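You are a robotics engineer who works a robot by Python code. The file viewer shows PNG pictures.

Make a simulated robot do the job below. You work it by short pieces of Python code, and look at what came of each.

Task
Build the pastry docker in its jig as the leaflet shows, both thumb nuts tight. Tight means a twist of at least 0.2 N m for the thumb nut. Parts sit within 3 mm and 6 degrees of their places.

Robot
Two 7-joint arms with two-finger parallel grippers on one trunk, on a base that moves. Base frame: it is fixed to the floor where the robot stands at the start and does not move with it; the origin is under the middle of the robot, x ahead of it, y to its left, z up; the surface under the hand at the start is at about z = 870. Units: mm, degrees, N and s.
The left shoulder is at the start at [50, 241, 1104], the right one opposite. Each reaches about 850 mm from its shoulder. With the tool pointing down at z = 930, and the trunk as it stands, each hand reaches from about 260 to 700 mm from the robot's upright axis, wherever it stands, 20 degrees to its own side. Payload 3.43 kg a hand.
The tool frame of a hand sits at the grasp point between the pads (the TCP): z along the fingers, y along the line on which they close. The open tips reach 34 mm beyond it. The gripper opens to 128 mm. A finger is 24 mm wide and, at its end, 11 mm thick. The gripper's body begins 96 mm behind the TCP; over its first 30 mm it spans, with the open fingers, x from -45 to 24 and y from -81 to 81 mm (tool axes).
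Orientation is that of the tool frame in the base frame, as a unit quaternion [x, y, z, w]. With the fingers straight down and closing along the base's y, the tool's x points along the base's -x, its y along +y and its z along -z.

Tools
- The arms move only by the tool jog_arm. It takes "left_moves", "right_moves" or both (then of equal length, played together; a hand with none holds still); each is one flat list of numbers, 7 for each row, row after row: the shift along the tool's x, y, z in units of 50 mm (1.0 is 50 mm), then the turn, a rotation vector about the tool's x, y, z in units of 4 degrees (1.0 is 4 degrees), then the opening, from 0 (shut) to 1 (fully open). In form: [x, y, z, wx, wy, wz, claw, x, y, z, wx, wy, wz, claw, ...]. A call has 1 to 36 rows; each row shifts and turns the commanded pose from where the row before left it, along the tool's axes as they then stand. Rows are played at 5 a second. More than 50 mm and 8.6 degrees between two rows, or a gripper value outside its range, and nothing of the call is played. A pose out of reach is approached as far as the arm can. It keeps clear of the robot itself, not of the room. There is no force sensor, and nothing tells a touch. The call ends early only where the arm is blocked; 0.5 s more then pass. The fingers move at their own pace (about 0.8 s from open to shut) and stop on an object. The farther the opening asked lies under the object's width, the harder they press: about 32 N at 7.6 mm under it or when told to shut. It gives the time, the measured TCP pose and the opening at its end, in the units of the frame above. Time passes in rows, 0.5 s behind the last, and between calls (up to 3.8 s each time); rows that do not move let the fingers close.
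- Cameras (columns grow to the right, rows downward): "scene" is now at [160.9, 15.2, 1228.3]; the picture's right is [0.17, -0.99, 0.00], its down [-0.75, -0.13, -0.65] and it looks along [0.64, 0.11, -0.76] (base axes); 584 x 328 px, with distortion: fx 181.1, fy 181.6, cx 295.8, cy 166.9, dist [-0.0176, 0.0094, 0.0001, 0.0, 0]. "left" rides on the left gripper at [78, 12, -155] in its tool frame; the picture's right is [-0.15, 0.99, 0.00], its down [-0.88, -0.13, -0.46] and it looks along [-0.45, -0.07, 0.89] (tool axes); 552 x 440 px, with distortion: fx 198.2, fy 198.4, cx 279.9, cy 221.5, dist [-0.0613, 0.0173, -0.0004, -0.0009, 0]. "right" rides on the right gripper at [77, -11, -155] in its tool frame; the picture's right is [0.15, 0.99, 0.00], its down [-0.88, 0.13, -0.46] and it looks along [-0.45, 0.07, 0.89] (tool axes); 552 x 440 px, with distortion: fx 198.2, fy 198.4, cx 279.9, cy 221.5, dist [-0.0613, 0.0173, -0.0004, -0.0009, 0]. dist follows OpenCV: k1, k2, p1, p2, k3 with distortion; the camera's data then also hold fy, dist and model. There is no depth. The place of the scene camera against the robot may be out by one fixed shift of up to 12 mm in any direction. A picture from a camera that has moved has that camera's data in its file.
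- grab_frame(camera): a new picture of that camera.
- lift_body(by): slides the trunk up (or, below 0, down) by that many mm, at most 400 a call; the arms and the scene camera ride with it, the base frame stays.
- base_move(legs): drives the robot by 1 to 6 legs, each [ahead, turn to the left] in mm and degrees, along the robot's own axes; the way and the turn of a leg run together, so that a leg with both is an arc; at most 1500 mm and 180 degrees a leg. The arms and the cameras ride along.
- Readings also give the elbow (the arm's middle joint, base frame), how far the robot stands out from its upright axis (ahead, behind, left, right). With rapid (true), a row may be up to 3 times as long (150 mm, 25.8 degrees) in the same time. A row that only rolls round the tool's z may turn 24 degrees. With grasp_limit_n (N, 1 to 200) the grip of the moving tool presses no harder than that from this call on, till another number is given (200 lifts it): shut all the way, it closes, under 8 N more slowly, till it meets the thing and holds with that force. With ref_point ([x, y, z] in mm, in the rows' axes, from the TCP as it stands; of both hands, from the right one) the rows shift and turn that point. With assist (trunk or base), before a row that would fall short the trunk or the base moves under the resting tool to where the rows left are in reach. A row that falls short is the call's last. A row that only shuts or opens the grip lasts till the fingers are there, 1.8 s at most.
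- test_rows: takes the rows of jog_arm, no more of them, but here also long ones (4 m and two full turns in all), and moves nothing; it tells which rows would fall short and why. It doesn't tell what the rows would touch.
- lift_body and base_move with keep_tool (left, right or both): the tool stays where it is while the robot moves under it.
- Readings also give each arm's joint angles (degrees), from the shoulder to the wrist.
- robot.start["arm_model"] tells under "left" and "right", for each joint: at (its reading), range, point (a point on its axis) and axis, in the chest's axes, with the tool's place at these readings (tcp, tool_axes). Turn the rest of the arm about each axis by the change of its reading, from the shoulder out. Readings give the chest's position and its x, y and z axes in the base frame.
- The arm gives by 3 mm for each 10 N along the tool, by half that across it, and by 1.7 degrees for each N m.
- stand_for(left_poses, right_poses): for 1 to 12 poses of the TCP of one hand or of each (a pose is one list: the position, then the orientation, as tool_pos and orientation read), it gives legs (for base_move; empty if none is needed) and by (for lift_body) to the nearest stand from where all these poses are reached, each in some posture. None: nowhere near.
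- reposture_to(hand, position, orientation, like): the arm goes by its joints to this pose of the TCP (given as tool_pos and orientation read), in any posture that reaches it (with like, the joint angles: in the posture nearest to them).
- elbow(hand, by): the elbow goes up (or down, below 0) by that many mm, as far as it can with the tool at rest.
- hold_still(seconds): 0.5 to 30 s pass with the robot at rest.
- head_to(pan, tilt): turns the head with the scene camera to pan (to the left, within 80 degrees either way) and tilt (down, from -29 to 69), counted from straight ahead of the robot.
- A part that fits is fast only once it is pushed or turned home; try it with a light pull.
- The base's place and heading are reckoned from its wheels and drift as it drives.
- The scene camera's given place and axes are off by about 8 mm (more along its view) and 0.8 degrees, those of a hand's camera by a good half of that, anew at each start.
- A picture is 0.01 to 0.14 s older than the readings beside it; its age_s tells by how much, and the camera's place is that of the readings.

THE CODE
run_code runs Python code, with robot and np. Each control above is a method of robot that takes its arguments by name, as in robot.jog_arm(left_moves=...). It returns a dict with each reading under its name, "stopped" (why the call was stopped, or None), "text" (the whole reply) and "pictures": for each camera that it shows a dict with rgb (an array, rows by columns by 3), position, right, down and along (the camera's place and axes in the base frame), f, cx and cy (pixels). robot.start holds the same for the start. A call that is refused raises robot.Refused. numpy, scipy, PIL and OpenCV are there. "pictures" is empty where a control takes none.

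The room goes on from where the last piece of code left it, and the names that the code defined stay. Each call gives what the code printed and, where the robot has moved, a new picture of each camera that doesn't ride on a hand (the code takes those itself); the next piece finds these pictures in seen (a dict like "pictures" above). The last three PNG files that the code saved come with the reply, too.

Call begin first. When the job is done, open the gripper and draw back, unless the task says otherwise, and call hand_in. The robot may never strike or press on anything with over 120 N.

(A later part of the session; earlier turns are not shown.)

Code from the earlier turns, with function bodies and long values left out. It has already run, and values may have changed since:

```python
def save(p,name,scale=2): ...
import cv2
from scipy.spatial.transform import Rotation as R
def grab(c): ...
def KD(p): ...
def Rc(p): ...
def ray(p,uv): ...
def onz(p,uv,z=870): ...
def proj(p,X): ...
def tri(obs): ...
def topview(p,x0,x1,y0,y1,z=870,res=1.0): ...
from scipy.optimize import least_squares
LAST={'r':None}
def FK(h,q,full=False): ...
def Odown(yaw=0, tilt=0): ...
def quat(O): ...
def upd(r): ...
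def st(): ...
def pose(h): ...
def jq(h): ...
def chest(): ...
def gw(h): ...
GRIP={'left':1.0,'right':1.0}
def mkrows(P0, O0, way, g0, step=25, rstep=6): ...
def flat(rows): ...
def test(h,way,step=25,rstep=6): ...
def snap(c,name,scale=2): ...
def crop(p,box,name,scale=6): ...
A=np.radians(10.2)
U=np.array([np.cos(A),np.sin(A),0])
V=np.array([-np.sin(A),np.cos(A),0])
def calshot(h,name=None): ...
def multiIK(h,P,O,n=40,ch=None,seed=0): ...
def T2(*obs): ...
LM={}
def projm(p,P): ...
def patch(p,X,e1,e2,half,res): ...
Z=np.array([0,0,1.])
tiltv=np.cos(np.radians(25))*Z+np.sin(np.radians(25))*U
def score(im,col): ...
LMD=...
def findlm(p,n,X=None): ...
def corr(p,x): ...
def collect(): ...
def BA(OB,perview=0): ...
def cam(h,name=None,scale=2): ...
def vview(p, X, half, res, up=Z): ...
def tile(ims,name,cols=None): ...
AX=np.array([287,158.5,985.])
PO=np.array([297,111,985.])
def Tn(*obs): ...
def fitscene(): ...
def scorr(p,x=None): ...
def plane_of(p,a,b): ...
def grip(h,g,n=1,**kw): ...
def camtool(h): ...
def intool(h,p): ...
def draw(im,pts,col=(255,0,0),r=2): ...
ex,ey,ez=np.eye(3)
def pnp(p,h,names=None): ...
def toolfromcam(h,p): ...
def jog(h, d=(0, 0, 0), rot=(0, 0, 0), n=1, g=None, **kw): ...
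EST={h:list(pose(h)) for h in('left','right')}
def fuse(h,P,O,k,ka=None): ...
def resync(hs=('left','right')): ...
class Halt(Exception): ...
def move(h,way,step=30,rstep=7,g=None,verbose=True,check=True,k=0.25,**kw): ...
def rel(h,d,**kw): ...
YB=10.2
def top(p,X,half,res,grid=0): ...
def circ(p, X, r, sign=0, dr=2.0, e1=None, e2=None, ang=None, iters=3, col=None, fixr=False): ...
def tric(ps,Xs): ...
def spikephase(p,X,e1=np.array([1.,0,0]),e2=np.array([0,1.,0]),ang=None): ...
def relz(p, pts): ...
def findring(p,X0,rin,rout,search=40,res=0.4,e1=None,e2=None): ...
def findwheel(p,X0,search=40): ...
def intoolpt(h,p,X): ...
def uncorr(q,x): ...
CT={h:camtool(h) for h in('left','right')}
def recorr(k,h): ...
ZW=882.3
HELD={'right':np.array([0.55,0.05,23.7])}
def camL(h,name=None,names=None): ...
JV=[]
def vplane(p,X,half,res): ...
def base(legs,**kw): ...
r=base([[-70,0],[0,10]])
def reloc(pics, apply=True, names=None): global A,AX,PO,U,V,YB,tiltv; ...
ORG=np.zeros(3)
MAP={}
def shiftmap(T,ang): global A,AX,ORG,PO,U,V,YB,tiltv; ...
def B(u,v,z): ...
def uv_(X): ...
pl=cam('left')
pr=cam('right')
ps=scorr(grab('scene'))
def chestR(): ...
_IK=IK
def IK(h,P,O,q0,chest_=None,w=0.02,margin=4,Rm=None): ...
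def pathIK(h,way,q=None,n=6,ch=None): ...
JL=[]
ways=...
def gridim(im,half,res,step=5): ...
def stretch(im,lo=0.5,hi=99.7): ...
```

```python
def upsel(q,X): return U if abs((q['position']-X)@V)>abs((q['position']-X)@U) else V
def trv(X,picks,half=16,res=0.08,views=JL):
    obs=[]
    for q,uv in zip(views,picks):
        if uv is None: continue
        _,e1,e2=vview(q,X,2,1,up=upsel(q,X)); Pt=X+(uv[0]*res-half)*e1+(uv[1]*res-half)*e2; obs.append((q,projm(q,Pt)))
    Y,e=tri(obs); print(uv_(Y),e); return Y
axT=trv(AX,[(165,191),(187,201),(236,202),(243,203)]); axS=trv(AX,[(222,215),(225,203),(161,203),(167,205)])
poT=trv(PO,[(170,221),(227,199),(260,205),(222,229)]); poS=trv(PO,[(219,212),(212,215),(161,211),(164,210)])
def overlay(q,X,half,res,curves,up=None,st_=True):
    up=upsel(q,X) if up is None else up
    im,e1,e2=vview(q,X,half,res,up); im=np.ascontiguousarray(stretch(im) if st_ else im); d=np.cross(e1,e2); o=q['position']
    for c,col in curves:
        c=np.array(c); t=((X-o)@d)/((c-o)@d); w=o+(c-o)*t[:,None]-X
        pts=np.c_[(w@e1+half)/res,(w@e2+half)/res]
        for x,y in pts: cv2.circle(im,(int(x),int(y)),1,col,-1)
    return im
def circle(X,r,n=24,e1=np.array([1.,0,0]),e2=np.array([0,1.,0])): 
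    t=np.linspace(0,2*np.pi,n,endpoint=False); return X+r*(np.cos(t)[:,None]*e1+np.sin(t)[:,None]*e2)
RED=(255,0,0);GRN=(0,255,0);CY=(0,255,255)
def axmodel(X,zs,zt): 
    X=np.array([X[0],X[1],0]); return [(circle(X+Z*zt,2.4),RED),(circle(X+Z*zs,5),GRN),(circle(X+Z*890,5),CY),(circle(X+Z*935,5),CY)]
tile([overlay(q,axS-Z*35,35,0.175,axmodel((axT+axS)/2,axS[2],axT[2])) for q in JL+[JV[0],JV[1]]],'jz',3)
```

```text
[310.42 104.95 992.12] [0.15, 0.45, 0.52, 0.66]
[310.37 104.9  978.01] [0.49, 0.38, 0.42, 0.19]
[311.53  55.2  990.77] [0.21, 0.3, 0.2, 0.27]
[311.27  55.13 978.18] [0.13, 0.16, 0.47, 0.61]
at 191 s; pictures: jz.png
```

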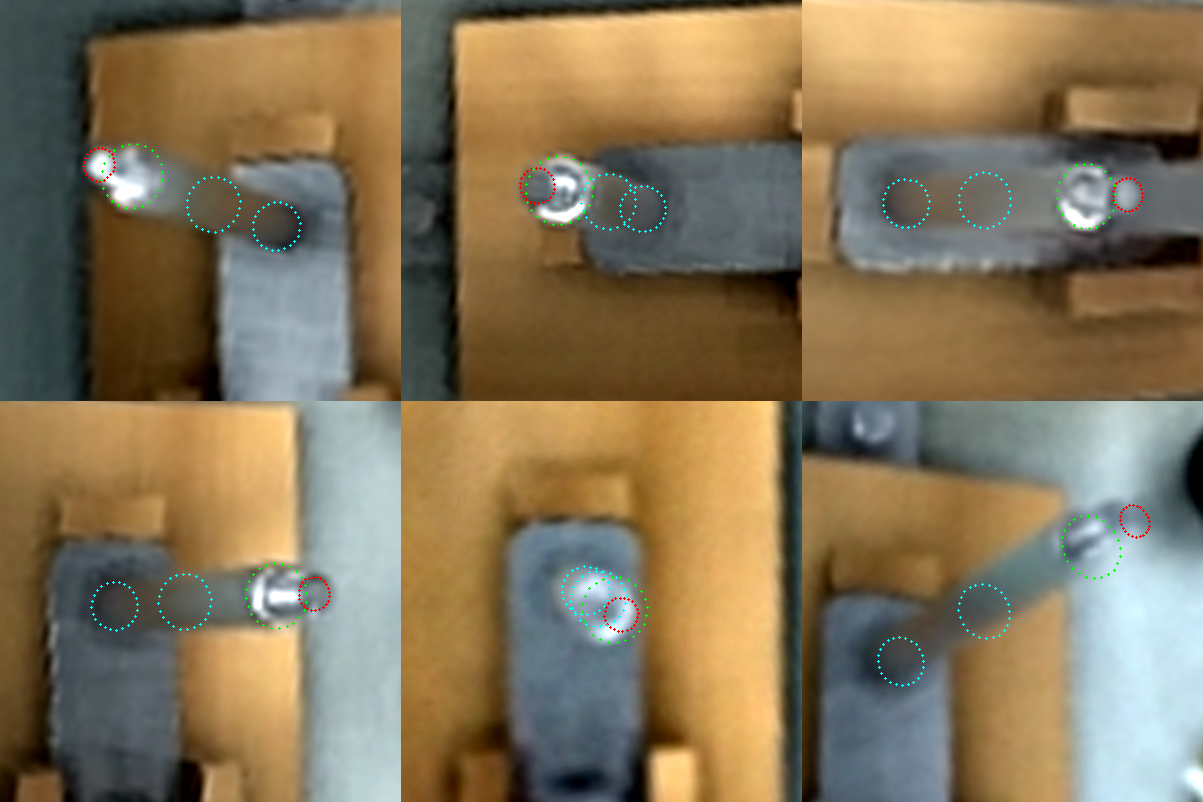

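```python
AX=(axT+axS)/2; AX[2]=991.5; PO=(poT+poS)/2; PO[2]=991.5
move('left',[(B(330,400,1100),Odown(YB+130,-10))])
def heldworld(h,p):
    P,O=toolfromcam(h,p); return P+O@HELD[h],O
def look(h):
    p=cam(h); r=pnp(p,h); q=r[0] if r else p; q['n']=r[1] if r else 0; q['raw']=p; return q
def align(h,T,tol=0.2,iters=4,verbose=True):
    # bring the held part's centre (x,y) over T
    for i in range(iters):
        q=look(h); Xq,O=heldworld(h,q); Xr,_=heldworld(h,q['raw']); e=(T-Xq); e[2]=0
        if verbose: print(' align n',q['n'],'err',e[:2],'raw',(T-Xr)[:2],'z',round(Xq[2],2),'lean',np.degrees(O[:2,2]).round(2))
        if np.linalg.norm(e)<tol or i==iters-1: break
        rel(h,e,verbose=False)
    return q
OI=Odown(YB-90)
move('right',[(AX+[0,0,65],OI)])
p=intool('right',cam('right')); f=circ(p,HELD['right'],5.4,1); g=circ(p,HELD['right'],18.5,-1); print(f,g)
move('right',[(AX+[0,0,40],OI)],step=8)
q=align('right',AX)
save(q,'w.png',2)
Xh,_=heldworld('right',q)
tile([overlay(q,AX-Z*10,45,0.12,axmodel(AX,978,991.5)+[(circle(Xh,5.5),(255,0,255)),(circle(Xh-Z*12,5.5),(0,0,255))])],'wz')
```

```text
left at [ 256.5  453.2 1100.1] err [0.32 0.93 0.1 ] ang [-0.21, 0.2, -0.11] grip 128.0 q [119.8  76.  -89.7 102.3 -71.9 107.3 -18.5] cz 1147.3 t 193.3
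right at [ 289.   158.2 1054.4] err [-0.66 -0.24 -2.1 ] ang [-0.01, 0.16, -0.32] grip 54.9 q [111.3  -3.6 -87.5  80.3 -69.1  94.4  -4.9] cz 1146.8 t 195.9
(array([ 0.62,  0.04, 23.7 ]), np.float64(5.410275805761459), 0.07003922561734166) (array([ 0.49, -0.05, 23.7 ]), np.float64(18.612906430432336), 0.12983856717425993)
right at [ 288.5  158.  1029.7] err [-1.16 -0.44 -1.8 ] ang [0.23, 0.1, 0.0] grip 54.9 q [109.1  -3.3 -89.2  82.4 -71.   92.   -4. ] cz 1146.8 t 197.0
 align n 4 err [-1.   -0.66] raw [ 1.06 -2.18] z 1006.28 lean [-0.03  0.12]
 align n 4 err [-0.28 -0.57] raw [ 1.25 -1.8 ] z 1005.7 lean [0.  0.1]
 align n 4 err [0.5  0.57] raw [ 2.24 -0.04] z 1005.67 lean [0.01 0.14]
 align n 4 err [-0.19 -0.05] raw [ 0.11 -0.04] z 1006.65 lean [-0.04  0.15]
at 198 s; pictures: scene, w.png, wz.png
```

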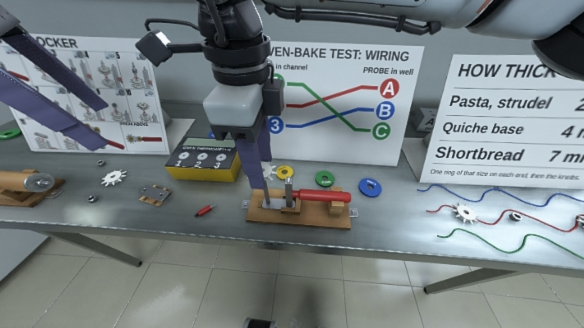

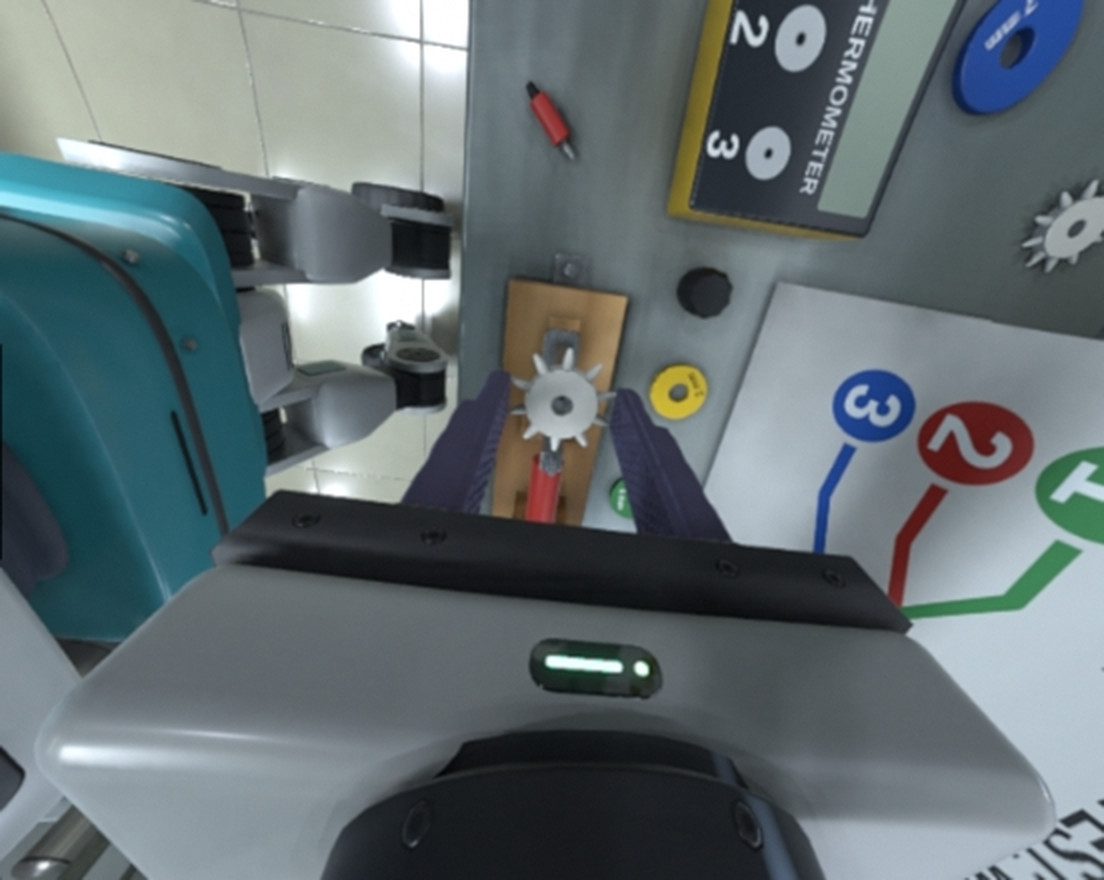

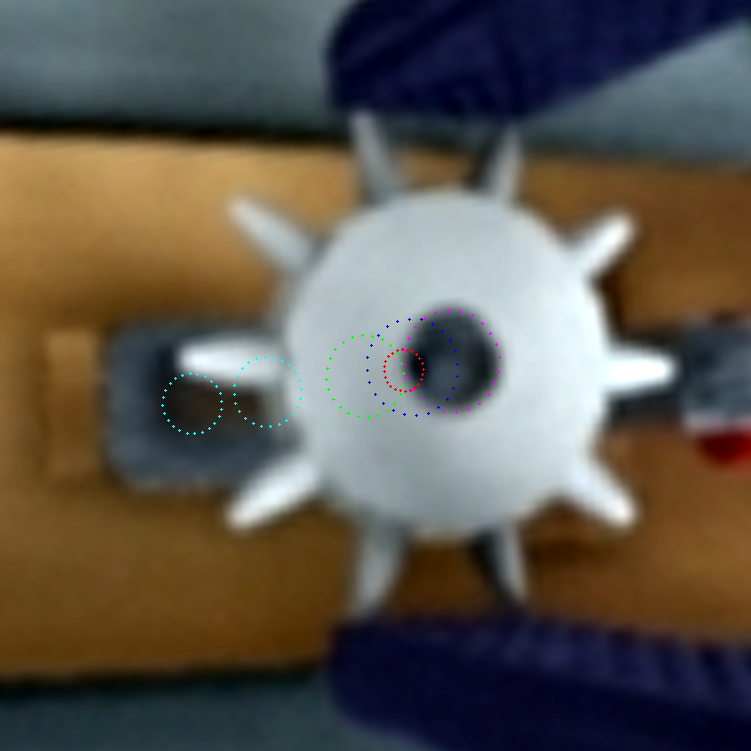

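```python
def holeview(h,half=14,res=0.05,extra=[]):
    q=look(h); Xh,_=heldworld(h,q)
    print('n',q['n'],'held-AX',(Xh-AX),'cmd z',EST[h][0][2].round(2),'read z',pose(h)[0][2])
    return overlay(q,Xh,half,res,[(circle(AX,2.4),RED),(circle(Xh,5.5),(255,0,255))]+extra),q
rel('right',(0,0,-13),step=4,verbose=False); i1,q=holeview('right')
p=intool('right',q); print(circ(p,HELD['right'],18.5,-1))
tile([i1,stretch(vview(q,heldworld('right',q)[0],14,0.05,U)[0])],'wz')
```

```text
n 4 held-AX [-0.68 -0.09  1.71] cmd z 1018.05 read z 1017.4
(array([ 0.4 , -0.04, 23.7 ]), np.float64(18.60046503339651), 0.13677971576906)
at 200 s; pictures: scene, wz.png
```

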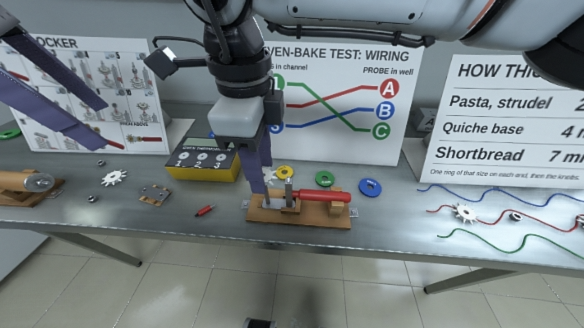

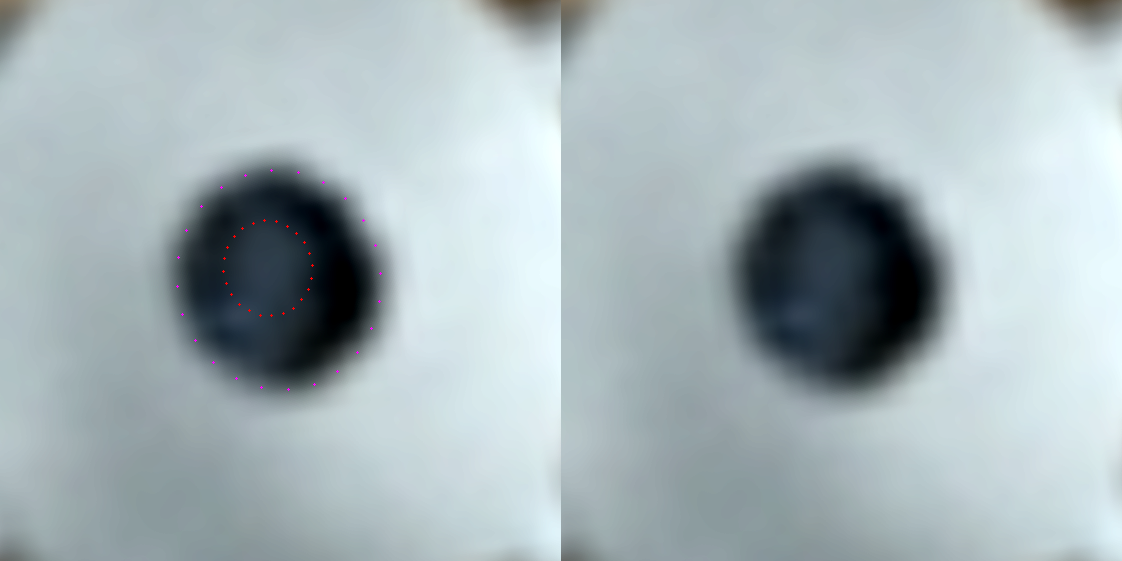

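```python
def status(h,rad=18.5,sign=-1):
    q=look(h); Xh,O=heldworld(h,q); f=circ(intool(h,q),HELD[h],rad,sign)
    lag=toolfromcam(h,q)[0][2]-EST[h][0][2]
    print(' n',q['n'],'xy err',(Xh-AX)[:2],'top z',Xh[2].round(2),'lag',lag.round(2),round(pose(h)[0][2]-EST[h][0][2],1),'in hand',(f[0]-HELD[h])[:2],'r',round(f[1],2),'grip',gw(h))
    return q,lag,np.linalg.norm((f[0]-HELD[h])[:2])
rel('right',(0.6,0.1,0),verbose=False)
for i in range(6):
    rel('right',(0,0,-2),verbose=False); q,lag,sl=status('right')
    if lag>1.5 or sl>0.6: break
tile([stretch(vview(q,heldworld('right',q)[0],40,0.1,U)[0])],'wz')
```

```text
n 4 xy err [0.41 0.09] top z 991.86 lag -0.49 -0.3 in hand [-0.19 -0.08] r 18.56 grip 54.9
 n 4 xy err [0.32 0.17] top z 989.62 lag -0.73 0.2 in hand [-0.24 -0.07] r 18.54 grip 54.9
 n 4 xy err [0.21 0.27] top z 987.32 lag -1.03 -2.0 in hand [-0.26 -0.04] r 18.52 grip 54.9
 n 4 xy err [0.28 0.09] top z 985.13 lag -1.22 -0.5 in hand [-0.27 -0.05] r 18.57 grip 54.9
 n 4 xy err [0.11 0.14] top z 983.92 lag -0.43 1.4 in hand [-0.26 -0.1 ] r 18.58 grip 54.9
 n 4 xy err [0.16 0.22] top z 981.21 lag -1.15 0.6 in hand [-0.23 -0.12] r 18.59 grip 54.9
at 203 s; pictures: scene, wz.png
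```

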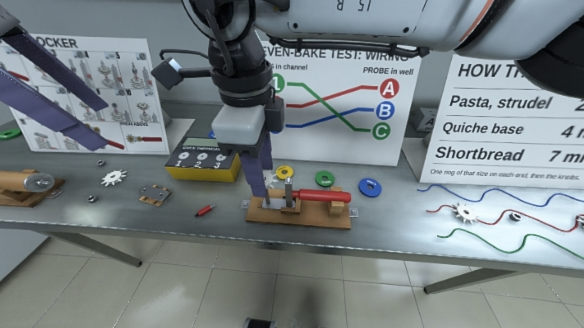

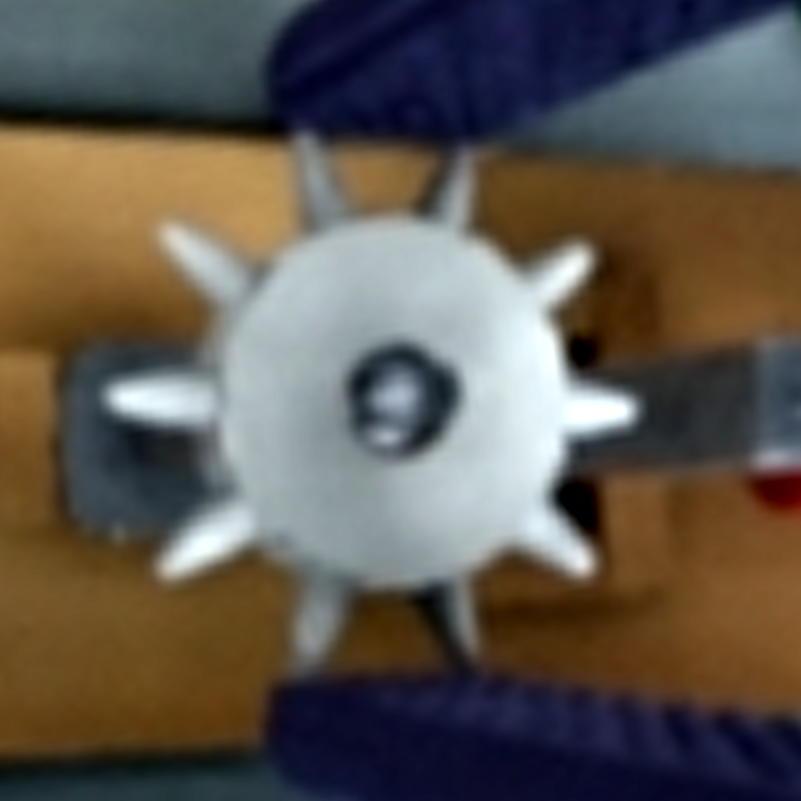

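```python
def topz(h): return EST[h][0][2]-HELD[h][2]-0.8
for zt in (960,935,915,904):
    rel('right',(0,0,zt-topz('right')),step=6,verbose=False); q,lag,sl=status('right')
    if lag>1.0 or sl>0.8: break
else:
  for i in range(8):
    rel('right',(0,0,-1.5),verbose=False); q,lag,sl=status('right')
    if lag>0.6 or sl>0.8: break
save(q,'w.png',2)
```

```text
n 3 xy err [0.59 0.43] top z 959.98 lag -0.83 -0.8 in hand [-0.22 -0.11] r 18.58 grip 54.9
 n 3 xy err [0.36 0.42] top z 935.92 lag 0.12 -0.3 in hand [ 0.03 -0.07] r 18.65 grip 54.9
 n 0 xy err [0.87 1.09] top z 916.05 lag 0.25 0.0 in hand [ 0.14 -0.12] r 18.76 grip 54.9
 n 0 xy err [-1.86  1.23] top z 904.96 lag 0.16 0.3 in hand [ 0.08 -0.17] r 18.82 grip 54.9
 n 0 xy err [-1.07  0.8 ] top z 903.92 lag 0.62 0.3 in hand [ 0.11 -0.17] r 18.84 grip 54.9
at 208 s; pictures: scene, w.png
```

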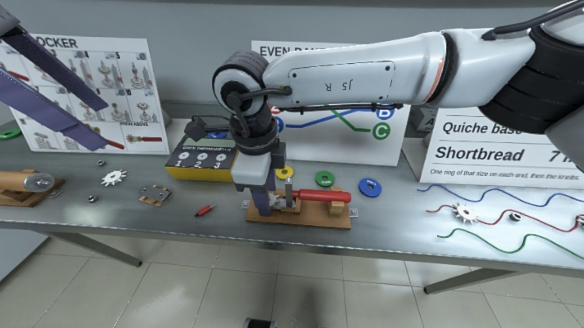

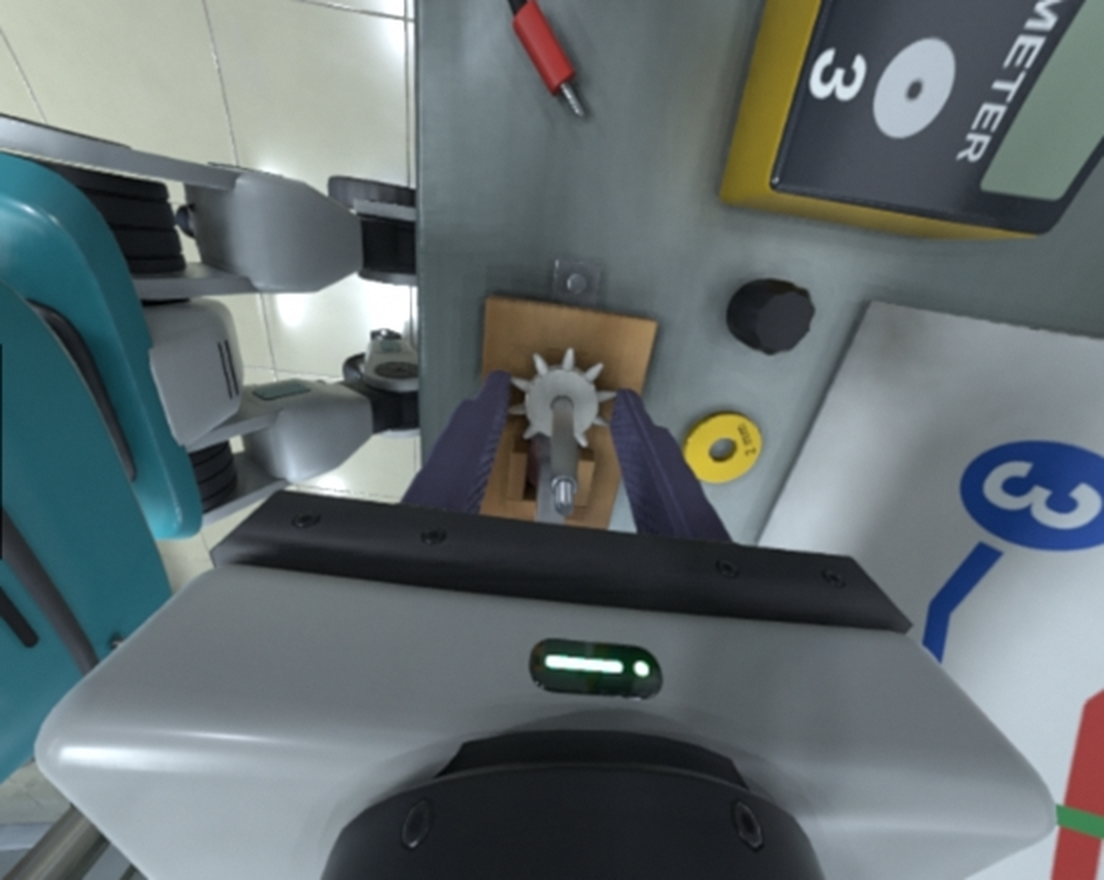

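```python
def lmpix(p,names=None):
    return {n:f[0] for n in (names or LMD) for f in [findlm(p,n)] if f}
def dz_between(p0_,l0,l1):
    # true travel of the camera between two pictures (translation only)
    ns=[n for n in l0 if n in l1]
    if not ns: return None
    def f(x):
        q=dict(p0_); q['position']=p0_['position']+x
        return np.r_[np.concatenate([projm(q,LM[n])-projm(p0_,LM[n])-(l1[n]-l0[n]) for n in ns])/0.05,x[:2]/0.5]
    return least_squares(f,np.zeros(3)).x
def seat(h,step=1.5,n=8,rad=18.5,sign=-1,slip=0.45):
    p0_=cam(h); l0=lmpix(p0_); f0=circ(intool(h,p0_),HELD[h],rad,sign)[0]; z0=EST[h][0][2]
    for i in range(n):
        rel(h,(0,0,-step),verbose=False); p=cam(h); d=dz_between(p0_,l0,lmpix(p)); f=circ(intool(h,p),HELD[h],rad,sign)[0]
        dc=EST[h][0][2]-z0
        print(' cmd top',round(topz(h),1),'cmd dz',round(dc,2),'true',d,'in hand',(f-f0)[:2],'grip',gw(h))
        if (d is not None and d[2]-dc>1.3) or np.linalg.norm(f-f0)>slip: return True
    return False
seat('right')
```

```text
cmd top 901.0 cmd dz -1.5 true [ 0.2  -0.1  -1.69] in hand [0.07 0.05] grip 54.9
 cmd top 899.5 cmd dz -3.0 true [ 0.24 -0.13 -3.38] in hand [0.11 0.06] grip 54.9
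 cmd top 898.0 cmd dz -4.5 true [ 0.31 -0.14 -5.11] in hand [0.07 0.09] grip 54.9
 cmd top 896.5 cmd dz -6.0 true [ 0.24 -0.14 -5.11] in hand [0.   0.06] grip 54.9
 cmd top 895.0 cmd dz -7.5 true [-0.53  0.64 -5.58] in hand [-0.01  0.06] grip 54.9
at 211 s; pictures: scene
```

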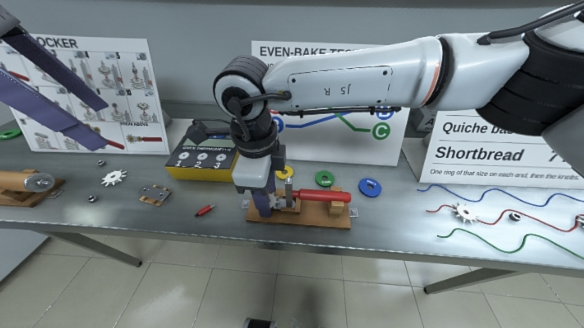

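```python
def release(h,width,up=2.5,ztcp=1050):
    if up: rel(h,(0,0,up),verbose=False)
    grip(h,width/128,2); 
    rel(h,(0,0,12),step=4,verbose=False)
    rel(h,(0,0,ztcp-EST[h][0][2]),step=20,verbose=False)
release('right',68)
q=look('right'); i1=stretch(vview(q,AX-Z*70,60,0.15,U)[0])
move('right',[(B(345,-200,1060),Odown(YB-90)),(B(345,-440,1000),Odown(YB-135)),(B(345,-469,960),Odown(YB-180))],g=0.4)
a=cam('right'); move('right',[(B(345,-469,960),Odown(YB-90))]); b=cam('right'); save(b,'w.png',2)
tile([i1,top(a,B(345,-469,878),30,0.075),top(b,B(345,-469,878),30,0.075)],'wz')
```

```text
right at [ 427.3 -400.1  960.4] err [ 0.97 -0.05  0.4 ] ang [0.0, 0.0, -0.09] grip 50.9 q [ 99.3  79.3 -92.5  94.9 -87.6  96.4  15.6] cz 1150.9 t 220.6
right at [ 427.  -399.3  960.6] err [0.67 0.75 0.6 ] ang [-0.23, -0.1, 0.0] grip 50.9 q [ 95.6  79.1 -88.8  95.2 -88.5  96.5 -74.2] cz 1154.4 t 223.6
at 224 s; pictures: scene, w.png
```

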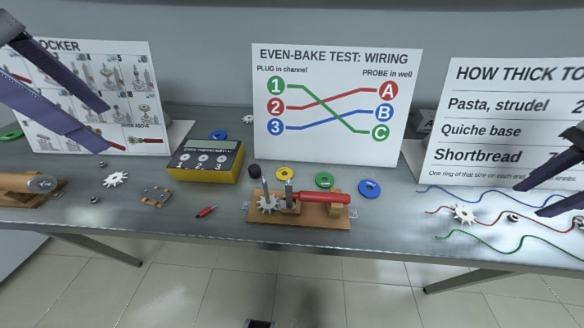

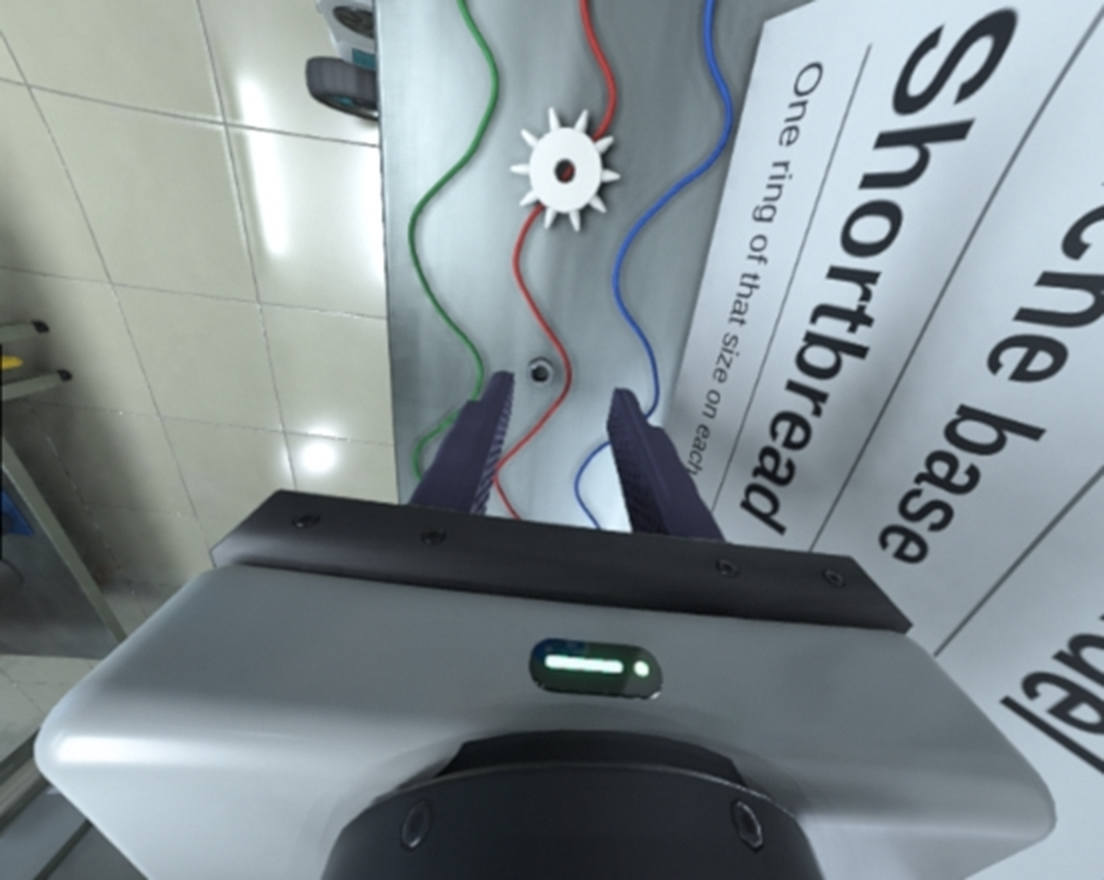

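```python
tile([i1[::2,::2],top(a,B(340,-469,878),30,0.15),top(b,B(340,-469,878),30,0.15)],'wz')
Xs=[]
for p in (a,b):
    X,s=findring(p,B(340,-469,878),5.4,8.5,20); f=circ(p,X,5.4,1); g=circ(p,X,8.5,0); print(uv_(X),s,uv_(f[0]),f[1:],uv_(g[0]),g[1:]); Xs.append(f[0])
X,e=tric((a,b),Xs); print('spacer',uv_(X),e)
Xs=[findwheel(p,B(341,-357,882))[0] for p in (a,b)]; X,e=tric((a,b),Xs); print('wheel2',uv_(X),e)
tile([top(a,B(341,-400,872),100,0.25),top(b,B(341,-400,872),100,0.25)],'w')
```

```text
[ 331.05 -470.73  878.  ] 130.5888214111328 [ 331.46 -470.73  878.  ] (np.float64(5.378099696169739), 0.05942560171289113) [ 333.44 -470.41  878.  ] (np.float64(7.025255491408847), 0.35957976675529607)
[ 333.48 -470.76  878.  ] 74.98207092285156 [ 333.81 -470.52  878.  ] (np.float64(5.43296543005523), 0.08095429045167885) [ 334.   -468.71  878.  ] (np.float64(6.9245168388260225), 0.16094370511260572)
spacer [ 333.38 -469.9   881.94] [0.75, 0.75]
wheel [ 393.56 -294.27  882.3 ] [ 331.67 -359.07  882.3 ] score 162 r 5.14 e 0.08 phase 14.8 18.6
wheel [ 393.99 -293.4   882.3 ] [ 332.26 -358.29  882.3 ] score 180 r 5.25 e 0.08 phase 15.5 30.8
wheel2 [ 331.97 -358.7   882.39] [0.49, 0.49]
at 224 s; pictures: wz.png, w.png
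```

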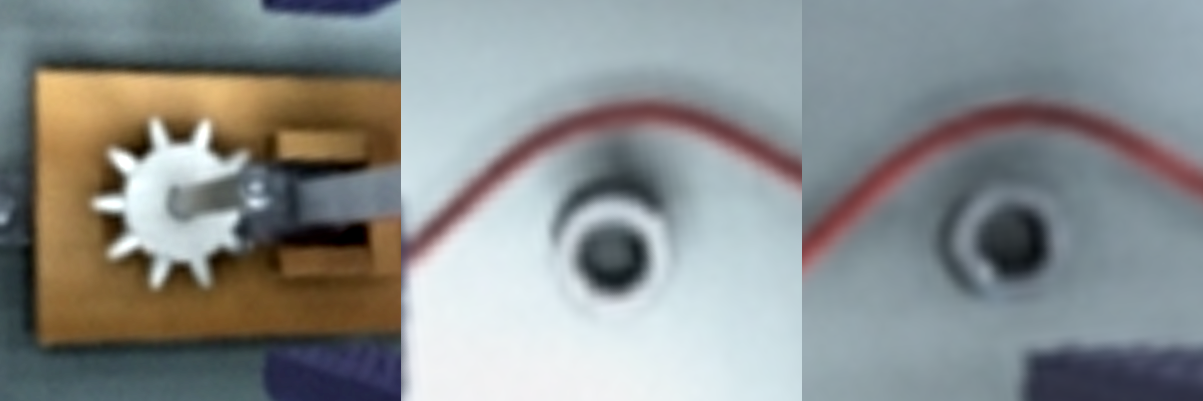

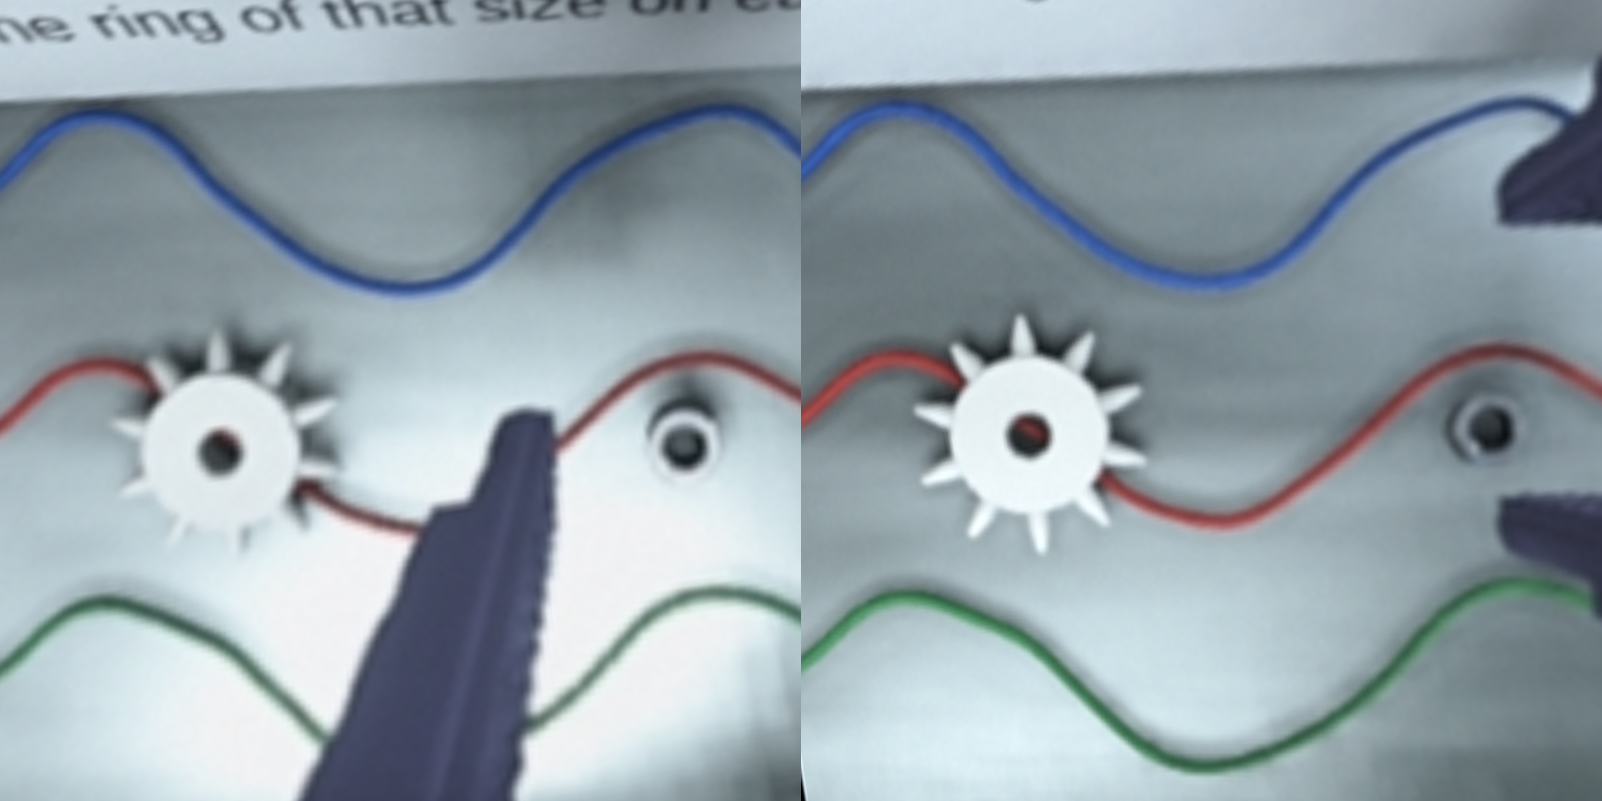

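```python
Y0={'right':0.05,'left':0.5}
def est_cam(h,p):
    # the picture with the camera placed by the filtered tool pose
    P,O=EST[h]; d=dict(CT[h]); d['rgb']=p['rgb']; d['position']=P+O@CT[h]['position']; M=O@Rc(CT[h]); d['right'],d['down'],d['along']=M.T; return d
def fw(p,X,search):
    X=np.array([X[0],X[1],ZW]); X,s=findring(p,X,5.4,17,search); X,r,e=circ(p,X,5.3,1); return X,s,r,e
def fs(p,X,search):
    X=np.array([X[0],X[1],ZW]); X,s=findring(p,X,5.4,8.5,search); X,r,e=circ(p,X,5.4,1); return X,s,r,e
def approach(h,X,O,width,ztcp,finder,zs=(950,924),smin=25):
    X=np.array(X,float)
    for i,z in enumerate(list(zs)+[ztcp]):
        T=np.array([X[0],X[1],z])-O@np.array([0,Y0[h],0])
        if i==0: move(h,[(T,O)],g=width/128,verbose=False)
        else:
            if np.linalg.norm((T-EST[h][0])[:2])>1.5: move(h,[([T[0],T[1],EST[h][0][2]],O)],verbose=False,k=0,check=False)
            move(h,[(T,O)],step=9,verbose=False,k=0,check=False)
        p=cam(h); Pc,Oc=toolfromcam(h,p); 
        if z>ztcp: fuse(h,Pc,Oc,0.2); fuse(h,*pose(h),0.1)
        pe=est_cam(h,p); Xn,s,r,e=finder(pe,X,25 if i==0 else 8)
        print(' z',z,'part',uv_(Xn),'moved',(Xn-X)[:2],'score',round(s),'r',round(r,2),'e',round(e,2),'cam z',Pc[2].round(1),'read z',pose(h)[0][2])
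        if s<smin or e>0.3: save(p,'w.png',2); raise Halt('part not seen well')
        X=Xn
    t=EST[h][1].T@(X-EST[h][0]); print(' in tool',t); return t,p
def take(h,t,width,rin,force=15,lift=35):
    print(' grip',grip(h,max(0,(width-14))/128,2,grasp_limit_n=force))
    rel(h,(0,0,lift),step=9,verbose=False); p=intool(h,cam(h)); f=circ(p,np.array([t[0],Y0[h],t[2]]),rin,1); HELD[h]=f[0]; print(' held',f,'grip',gw(h)); return p
t,p=approach('right',X*0+B(333.4,-470,882),Odown(YB-180),30,907.5,fs)
save(p,'w.png',2)
```

```text
z 950 part [ 332.98 -470.87  882.3 ] moved [-0.25 -0.93] score 141 r 5.3 e 0.01 cam z 949.4 read z 949.6
 z 924 part [ 333.73 -471.13  882.3 ] moved [ 0.78 -0.12] score 157 r 5.45 e 0.01 cam z 924.9 read z 924.8
 z 907.5 part [ 333.77 -470.68  882.3 ] moved [-0.04  0.45] score 171 r 5.47 e 0.01 cam z 906.5 read z 907.5
 in tool [ 0.04 -0.4  25.2 ]
at 228 s; pictures: scene, w.png
```

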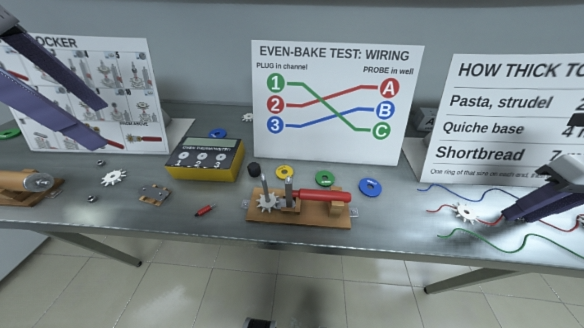

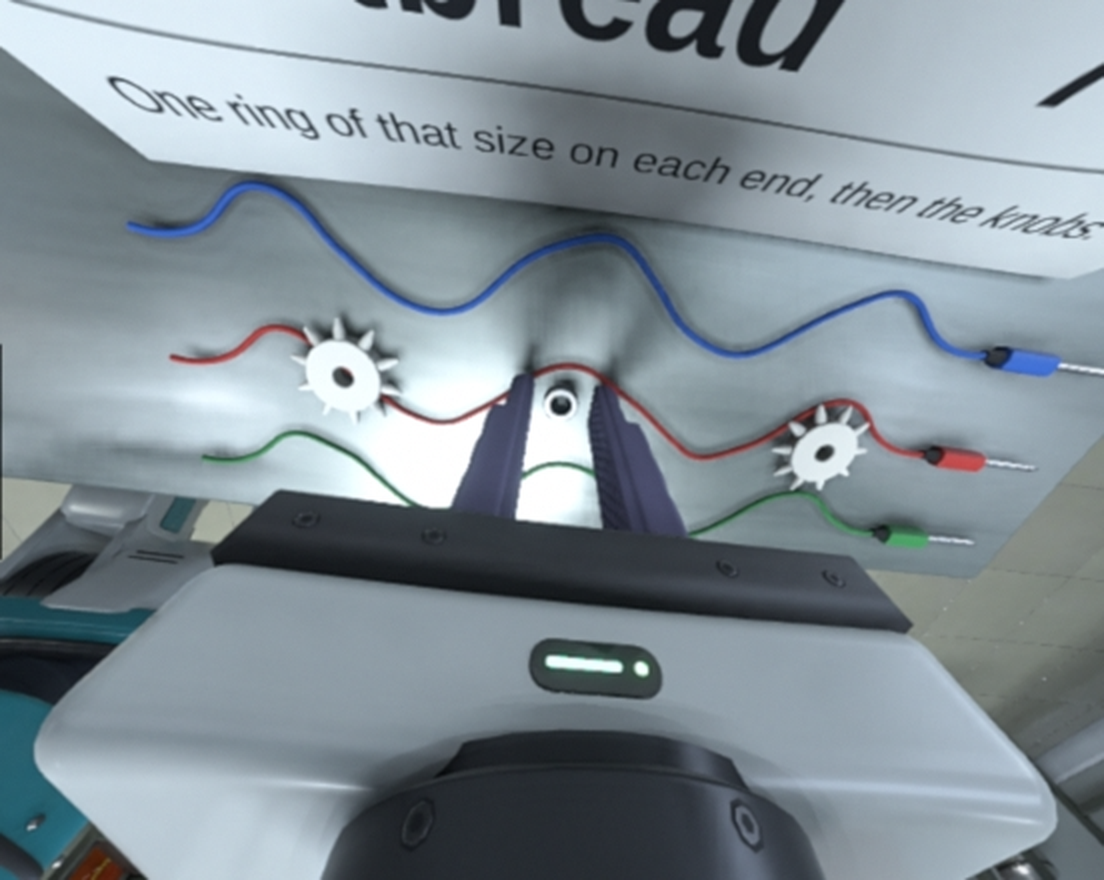

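```python
p=take('right',t,16,5.4); i1=stretch(vview(p,HELD['right'],20,0.08,-ex)[0])
move('right',[(B(335,-440,1060),Odown(YB-170)),(B(330,-150,1070),Odown(YB-120)),(AX+[0,0,65],OI)])
p=intool('right',cam('right')); f=circ(p,HELD['right'],5.4,1); print(f); i2=stretch(vview(p,HELD['right'],20,0.08,-ex)[0])
tile([i1,i2],'wz')
```

```text
grip 16.7
 held (array([ 0.28,  0.12, 25.2 ]), np.float64(5.964336716498888), 0.03364443289098525) grip 16.7
right at [ 287.1  158.6 1056.9] err [-2.56  0.16  0.4 ] ang [0.01, -0.16, 0.0] grip 16.7 q [108.   -4.1 -82.8  80.5 -73.2  98.6  -3.4] cz 1144.9 t 236.3
(array([ 0.44, -0.46, 25.2 ]), np.float64(7.291880081337977), 0.25835624272328284)
at 236 s; pictures: scene, wz.png
```

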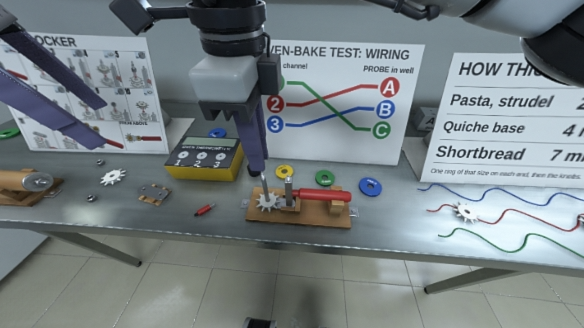

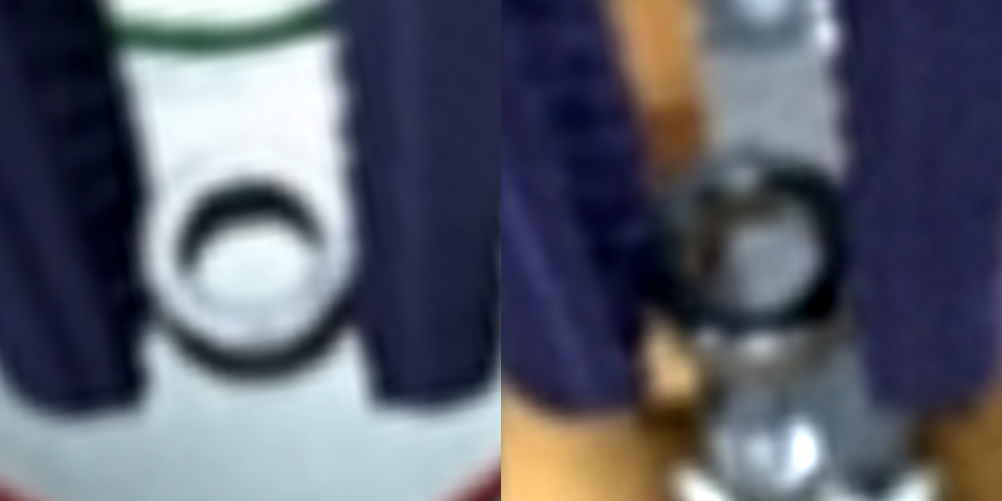

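```python
def creep(h,total,step=2,lagmax=1.3,verbose=True):
    p0_=cam(h); l0=lmpix(p0_); z0=EST[h][0][2]; n=int(np.ceil(total/step-1e-6))
    for i in range(n):
        rel(h,(0,0,-total/n),verbose=False); p=cam(h); d=dz_between(p0_,l0,lmpix(p)); dc=EST[h][0][2]-z0
        if verbose: print('  cmd top',round(EST[h][0][2]-HELD[h][2],1),'cmd dz',round(dc,2),'true',d,'grip',gw(h))
        if d is None: raise Halt('no landmarks')
        if d[2]-dc>lagmax: return d[2]-dc
    return 0
def settop(h,z,step=6): rel(h,(0,0,z+HELD[h][2]-EST[h][0][2]),step=step,verbose=False)
def thread_on(h,thick=10):
    settop(h,995.5+thick,8); align(h,AX,0.3,3)
    settop(h,981.5+thick,4); q=align(h,AX,0.25,3)
    im=stretch(vview(q,heldworld(h,q)[0],20,0.08,U)[0])
    lag=creep(h,10,2)
    q=look(h); tile([im,stretch(vview(q,heldworld(h,q)[0],20,0.08,U)[0])],'wz')
    if lag: raise Halt('stall at the shoulder')
HELD['right']=np.array([0.1,0.1,25.2])
thread_on('right')
```

```text
align n 4 err [0.04 1.42] raw [1.91 1.86] z 1004.91 lean [0.04 0.09]
 align n 4 err [-0.66  0.44] raw [ 1.05 -0.67] z 1005.06 lean [0.03 0.1 ]
 align n 5 err [-0.4  -0.29] raw [1.41 0.2 ] z 1006.03 lean [-0.    0.14]
 align n 4 err [-0.6  -0.97] raw [-0.58 -1.75] z 991.6 lean [0.02 0.08]
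 align n 4 err [ 0.56 -0.6 ] raw [ 2.22 -0.05] z 991.14 lean [0.14 0.11]
 align n 4 err [0.15 0.49] raw [ 1.46 -1.02] z 991.42 lean [0.04 0.14]
  cmd top 989.5 cmd dz -2.0 true [ 0.03 -0.98 -2.34] grip 16.7
  cmd top 987.5 cmd dz -4.0 true [ 0.78 -0.9  -2.62] grip 16.7
Traceback (most recent call last):
  File "code53", line 19, in <module>
    thread_on('right')
    ~~~~~~~~~^^^^^^^^^
  File "code53", line 17, in thread_on
    if lag: raise Halt('stall at the shoulder')
            ^^^^^^^^^^^^^^^^^^^^^^^^^^^^^^^^^^^
Halt: stall at the shoulder
at 242 s; pictures: scene, wz.png
```

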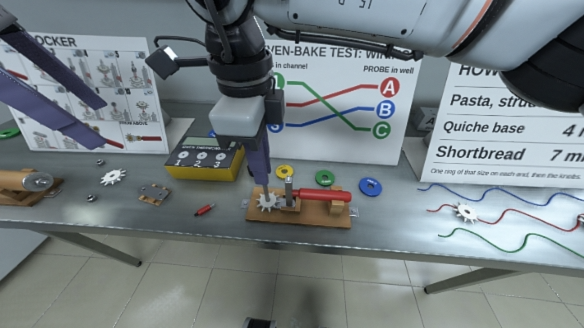

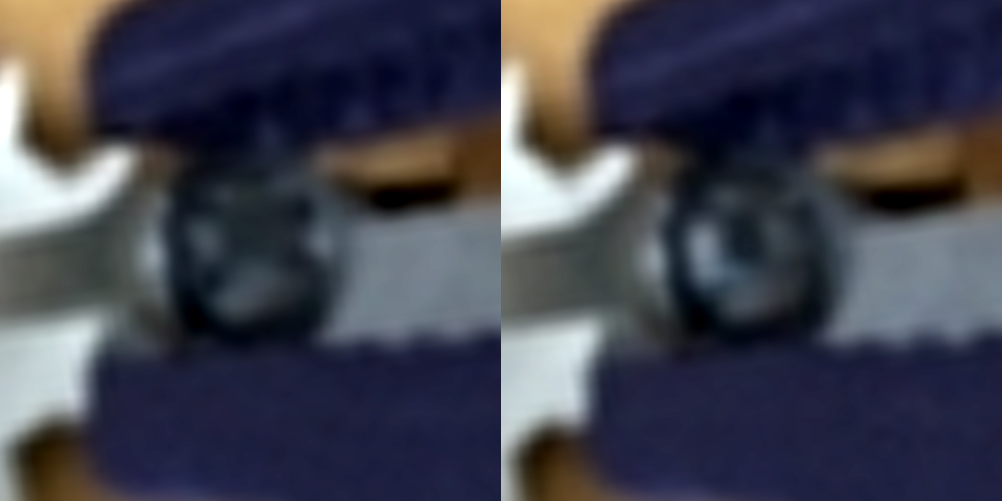

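```python
def servo_down(h,T,ztop_end,step=1.0,gain=0.6,lagmax=1.6,hold=0.45,maxn=30):
    # descend while steering the held part over T; returns the lag if it stalls
    q=look(h); Xh,_=heldworld(h,q); off=Xh[2]-(EST[h][0][2]-HELD[h][2]); waits=0
    for i in range(maxn):
        e=(T-Xh); e[2]=0; ct=EST[h][0][2]-HELD[h][2]; lag=Xh[2]-ct-off
        print('  top',Xh[2].round(1),'cmd',ct.round(1),'lag',lag.round(1),'err',e[:2],'n',q['n'])
        if lag>lagmax: return lag,q
        if Xh[2]<=ztop_end+0.3: return 0,q
        if q['n']<3: e[:]=0
        dz=step
        if np.linalg.norm(e)>hold and waits<2: dz=0.3*step; waits+=1
        else: waits=0
        rel(h,e*gain-Z*dz,verbose=False); q=look(h); Xh,_=heldworld(h,q)
    return -1,q
rel('right',(0,0,5),verbose=False)
lag,q=servo_down('right',AX,982)
tile([stretch(vview(q,heldworld('right',q)[0],20,0.08,U)[0])],'wz')
```

```text
top 992.9 cmd 992.5 lag 0.0 err [-0.71  1.19] n 4
  top 992.0 cmd 992.2 lag -0.6 err [-0.5   0.38] n 4
  top 991.6 cmd 991.9 lag -0.8 err [0.59 0.44] n 4
  top 990.7 cmd 990.9 lag -0.7 err [0.64 0.43] n 4
  top 990.9 cmd 990.6 lag -0.2 err [-0.58  0.27] n 4
  top 990.5 cmd 990.3 lag -0.2 err [-0.32 -0.71] n 4
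  top 989.0 cmd 989.3 lag -0.8 err [0.28 0.38] n 4
  top 988.9 cmd 989.0 lag -0.6 err [0.22 0.38] n 4
  top 987.7 cmd 988.0 lag -0.7 err [ 0.29 -0.65] n 4
  top 987.8 cmd 987.7 lag -0.4 err [ 0.3  -0.62] n 4
  top 988.0 cmd 987.4 lag 0.1 err [0.05 0.01] n 4
  top 986.1 cmd 986.4 lag -0.8 err [-0.2   0.02] n 4
  top 984.8 cmd 985.4 lag -1.1 err [-0.05 -0.01] n 4
  top 984.0 cmd 984.4 lag -0.8 err [-0.24  0.02] n 4
  top 982.9 cmd 983.4 lag -1.0 err [-0.16 -0.22] n 4
  top 981.3 cmd 982.4 lag -1.5 err [-0.04 -0.17] n 4
at 249 s; pictures: scene, wz.png
```

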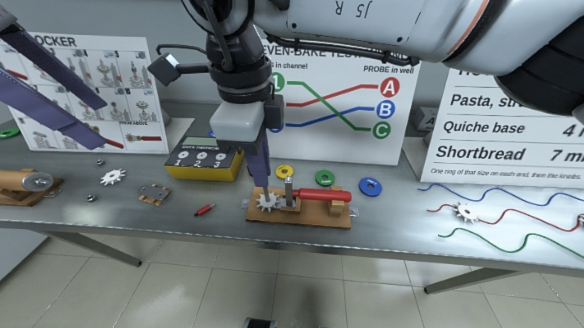

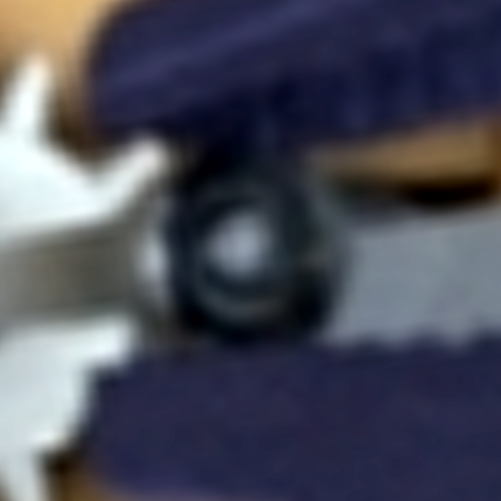

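```python
def slide_seat(h,ztop,width):
    z=EST[h][0][2]-HELD[h][2]
    while z>ztop+4.01:
        z=max(ztop+4,z-25); settop(h,z,6); lag=pose(h)[0][2]-EST[h][0][2]; p=cam(h); lag2=toolfromcam(h,p)[0][2]-EST[h][0][2]
        print('  top',round(z,1),'lag',round(lag,1),round(lag2,1),'grip',gw(h))
        if (lag+lag2)/2>2.2: raise Halt('stall on the axle')
    lag=creep(h,7.5,1.5,1.1)
    print(' seated top ~',round(EST[h][0][2]-HELD[h][2]+lag,1),'lag',round(lag,2))
    if not lag: raise Halt('no seat felt')
    release(h,width,up=lag)
    q=look(h); return stretch(vview(q,AX-Z*60,50,0.15,U)[0])
i1=slide_seat('right',908,28)
tile([i1],'wz')
```

```text
top 957.4 lag 0.3 1.0 grip 16.7
  top 932.4 lag -0.0 0.4 grip 16.7
  top 912 lag 0.3 1.2 grip 16.6
  cmd top 910.5 cmd dz -1.5 true [ 0.06 -0.03 -1.22] grip 16.6
  cmd top 909.0 cmd dz -3.0 true [ 0.02 -0.15 -3.47] grip 16.6
  cmd top 907.5 cmd dz -4.5 true [-0.78 -0.38 -4.57] grip 16.6
  cmd top 906.0 cmd dz -6.0 true [-0.88 -0.45 -4.57] grip 16.6
 seated top ~ 907.4 lag 1.43
at 259 s; pictures: scene, wz.png
```

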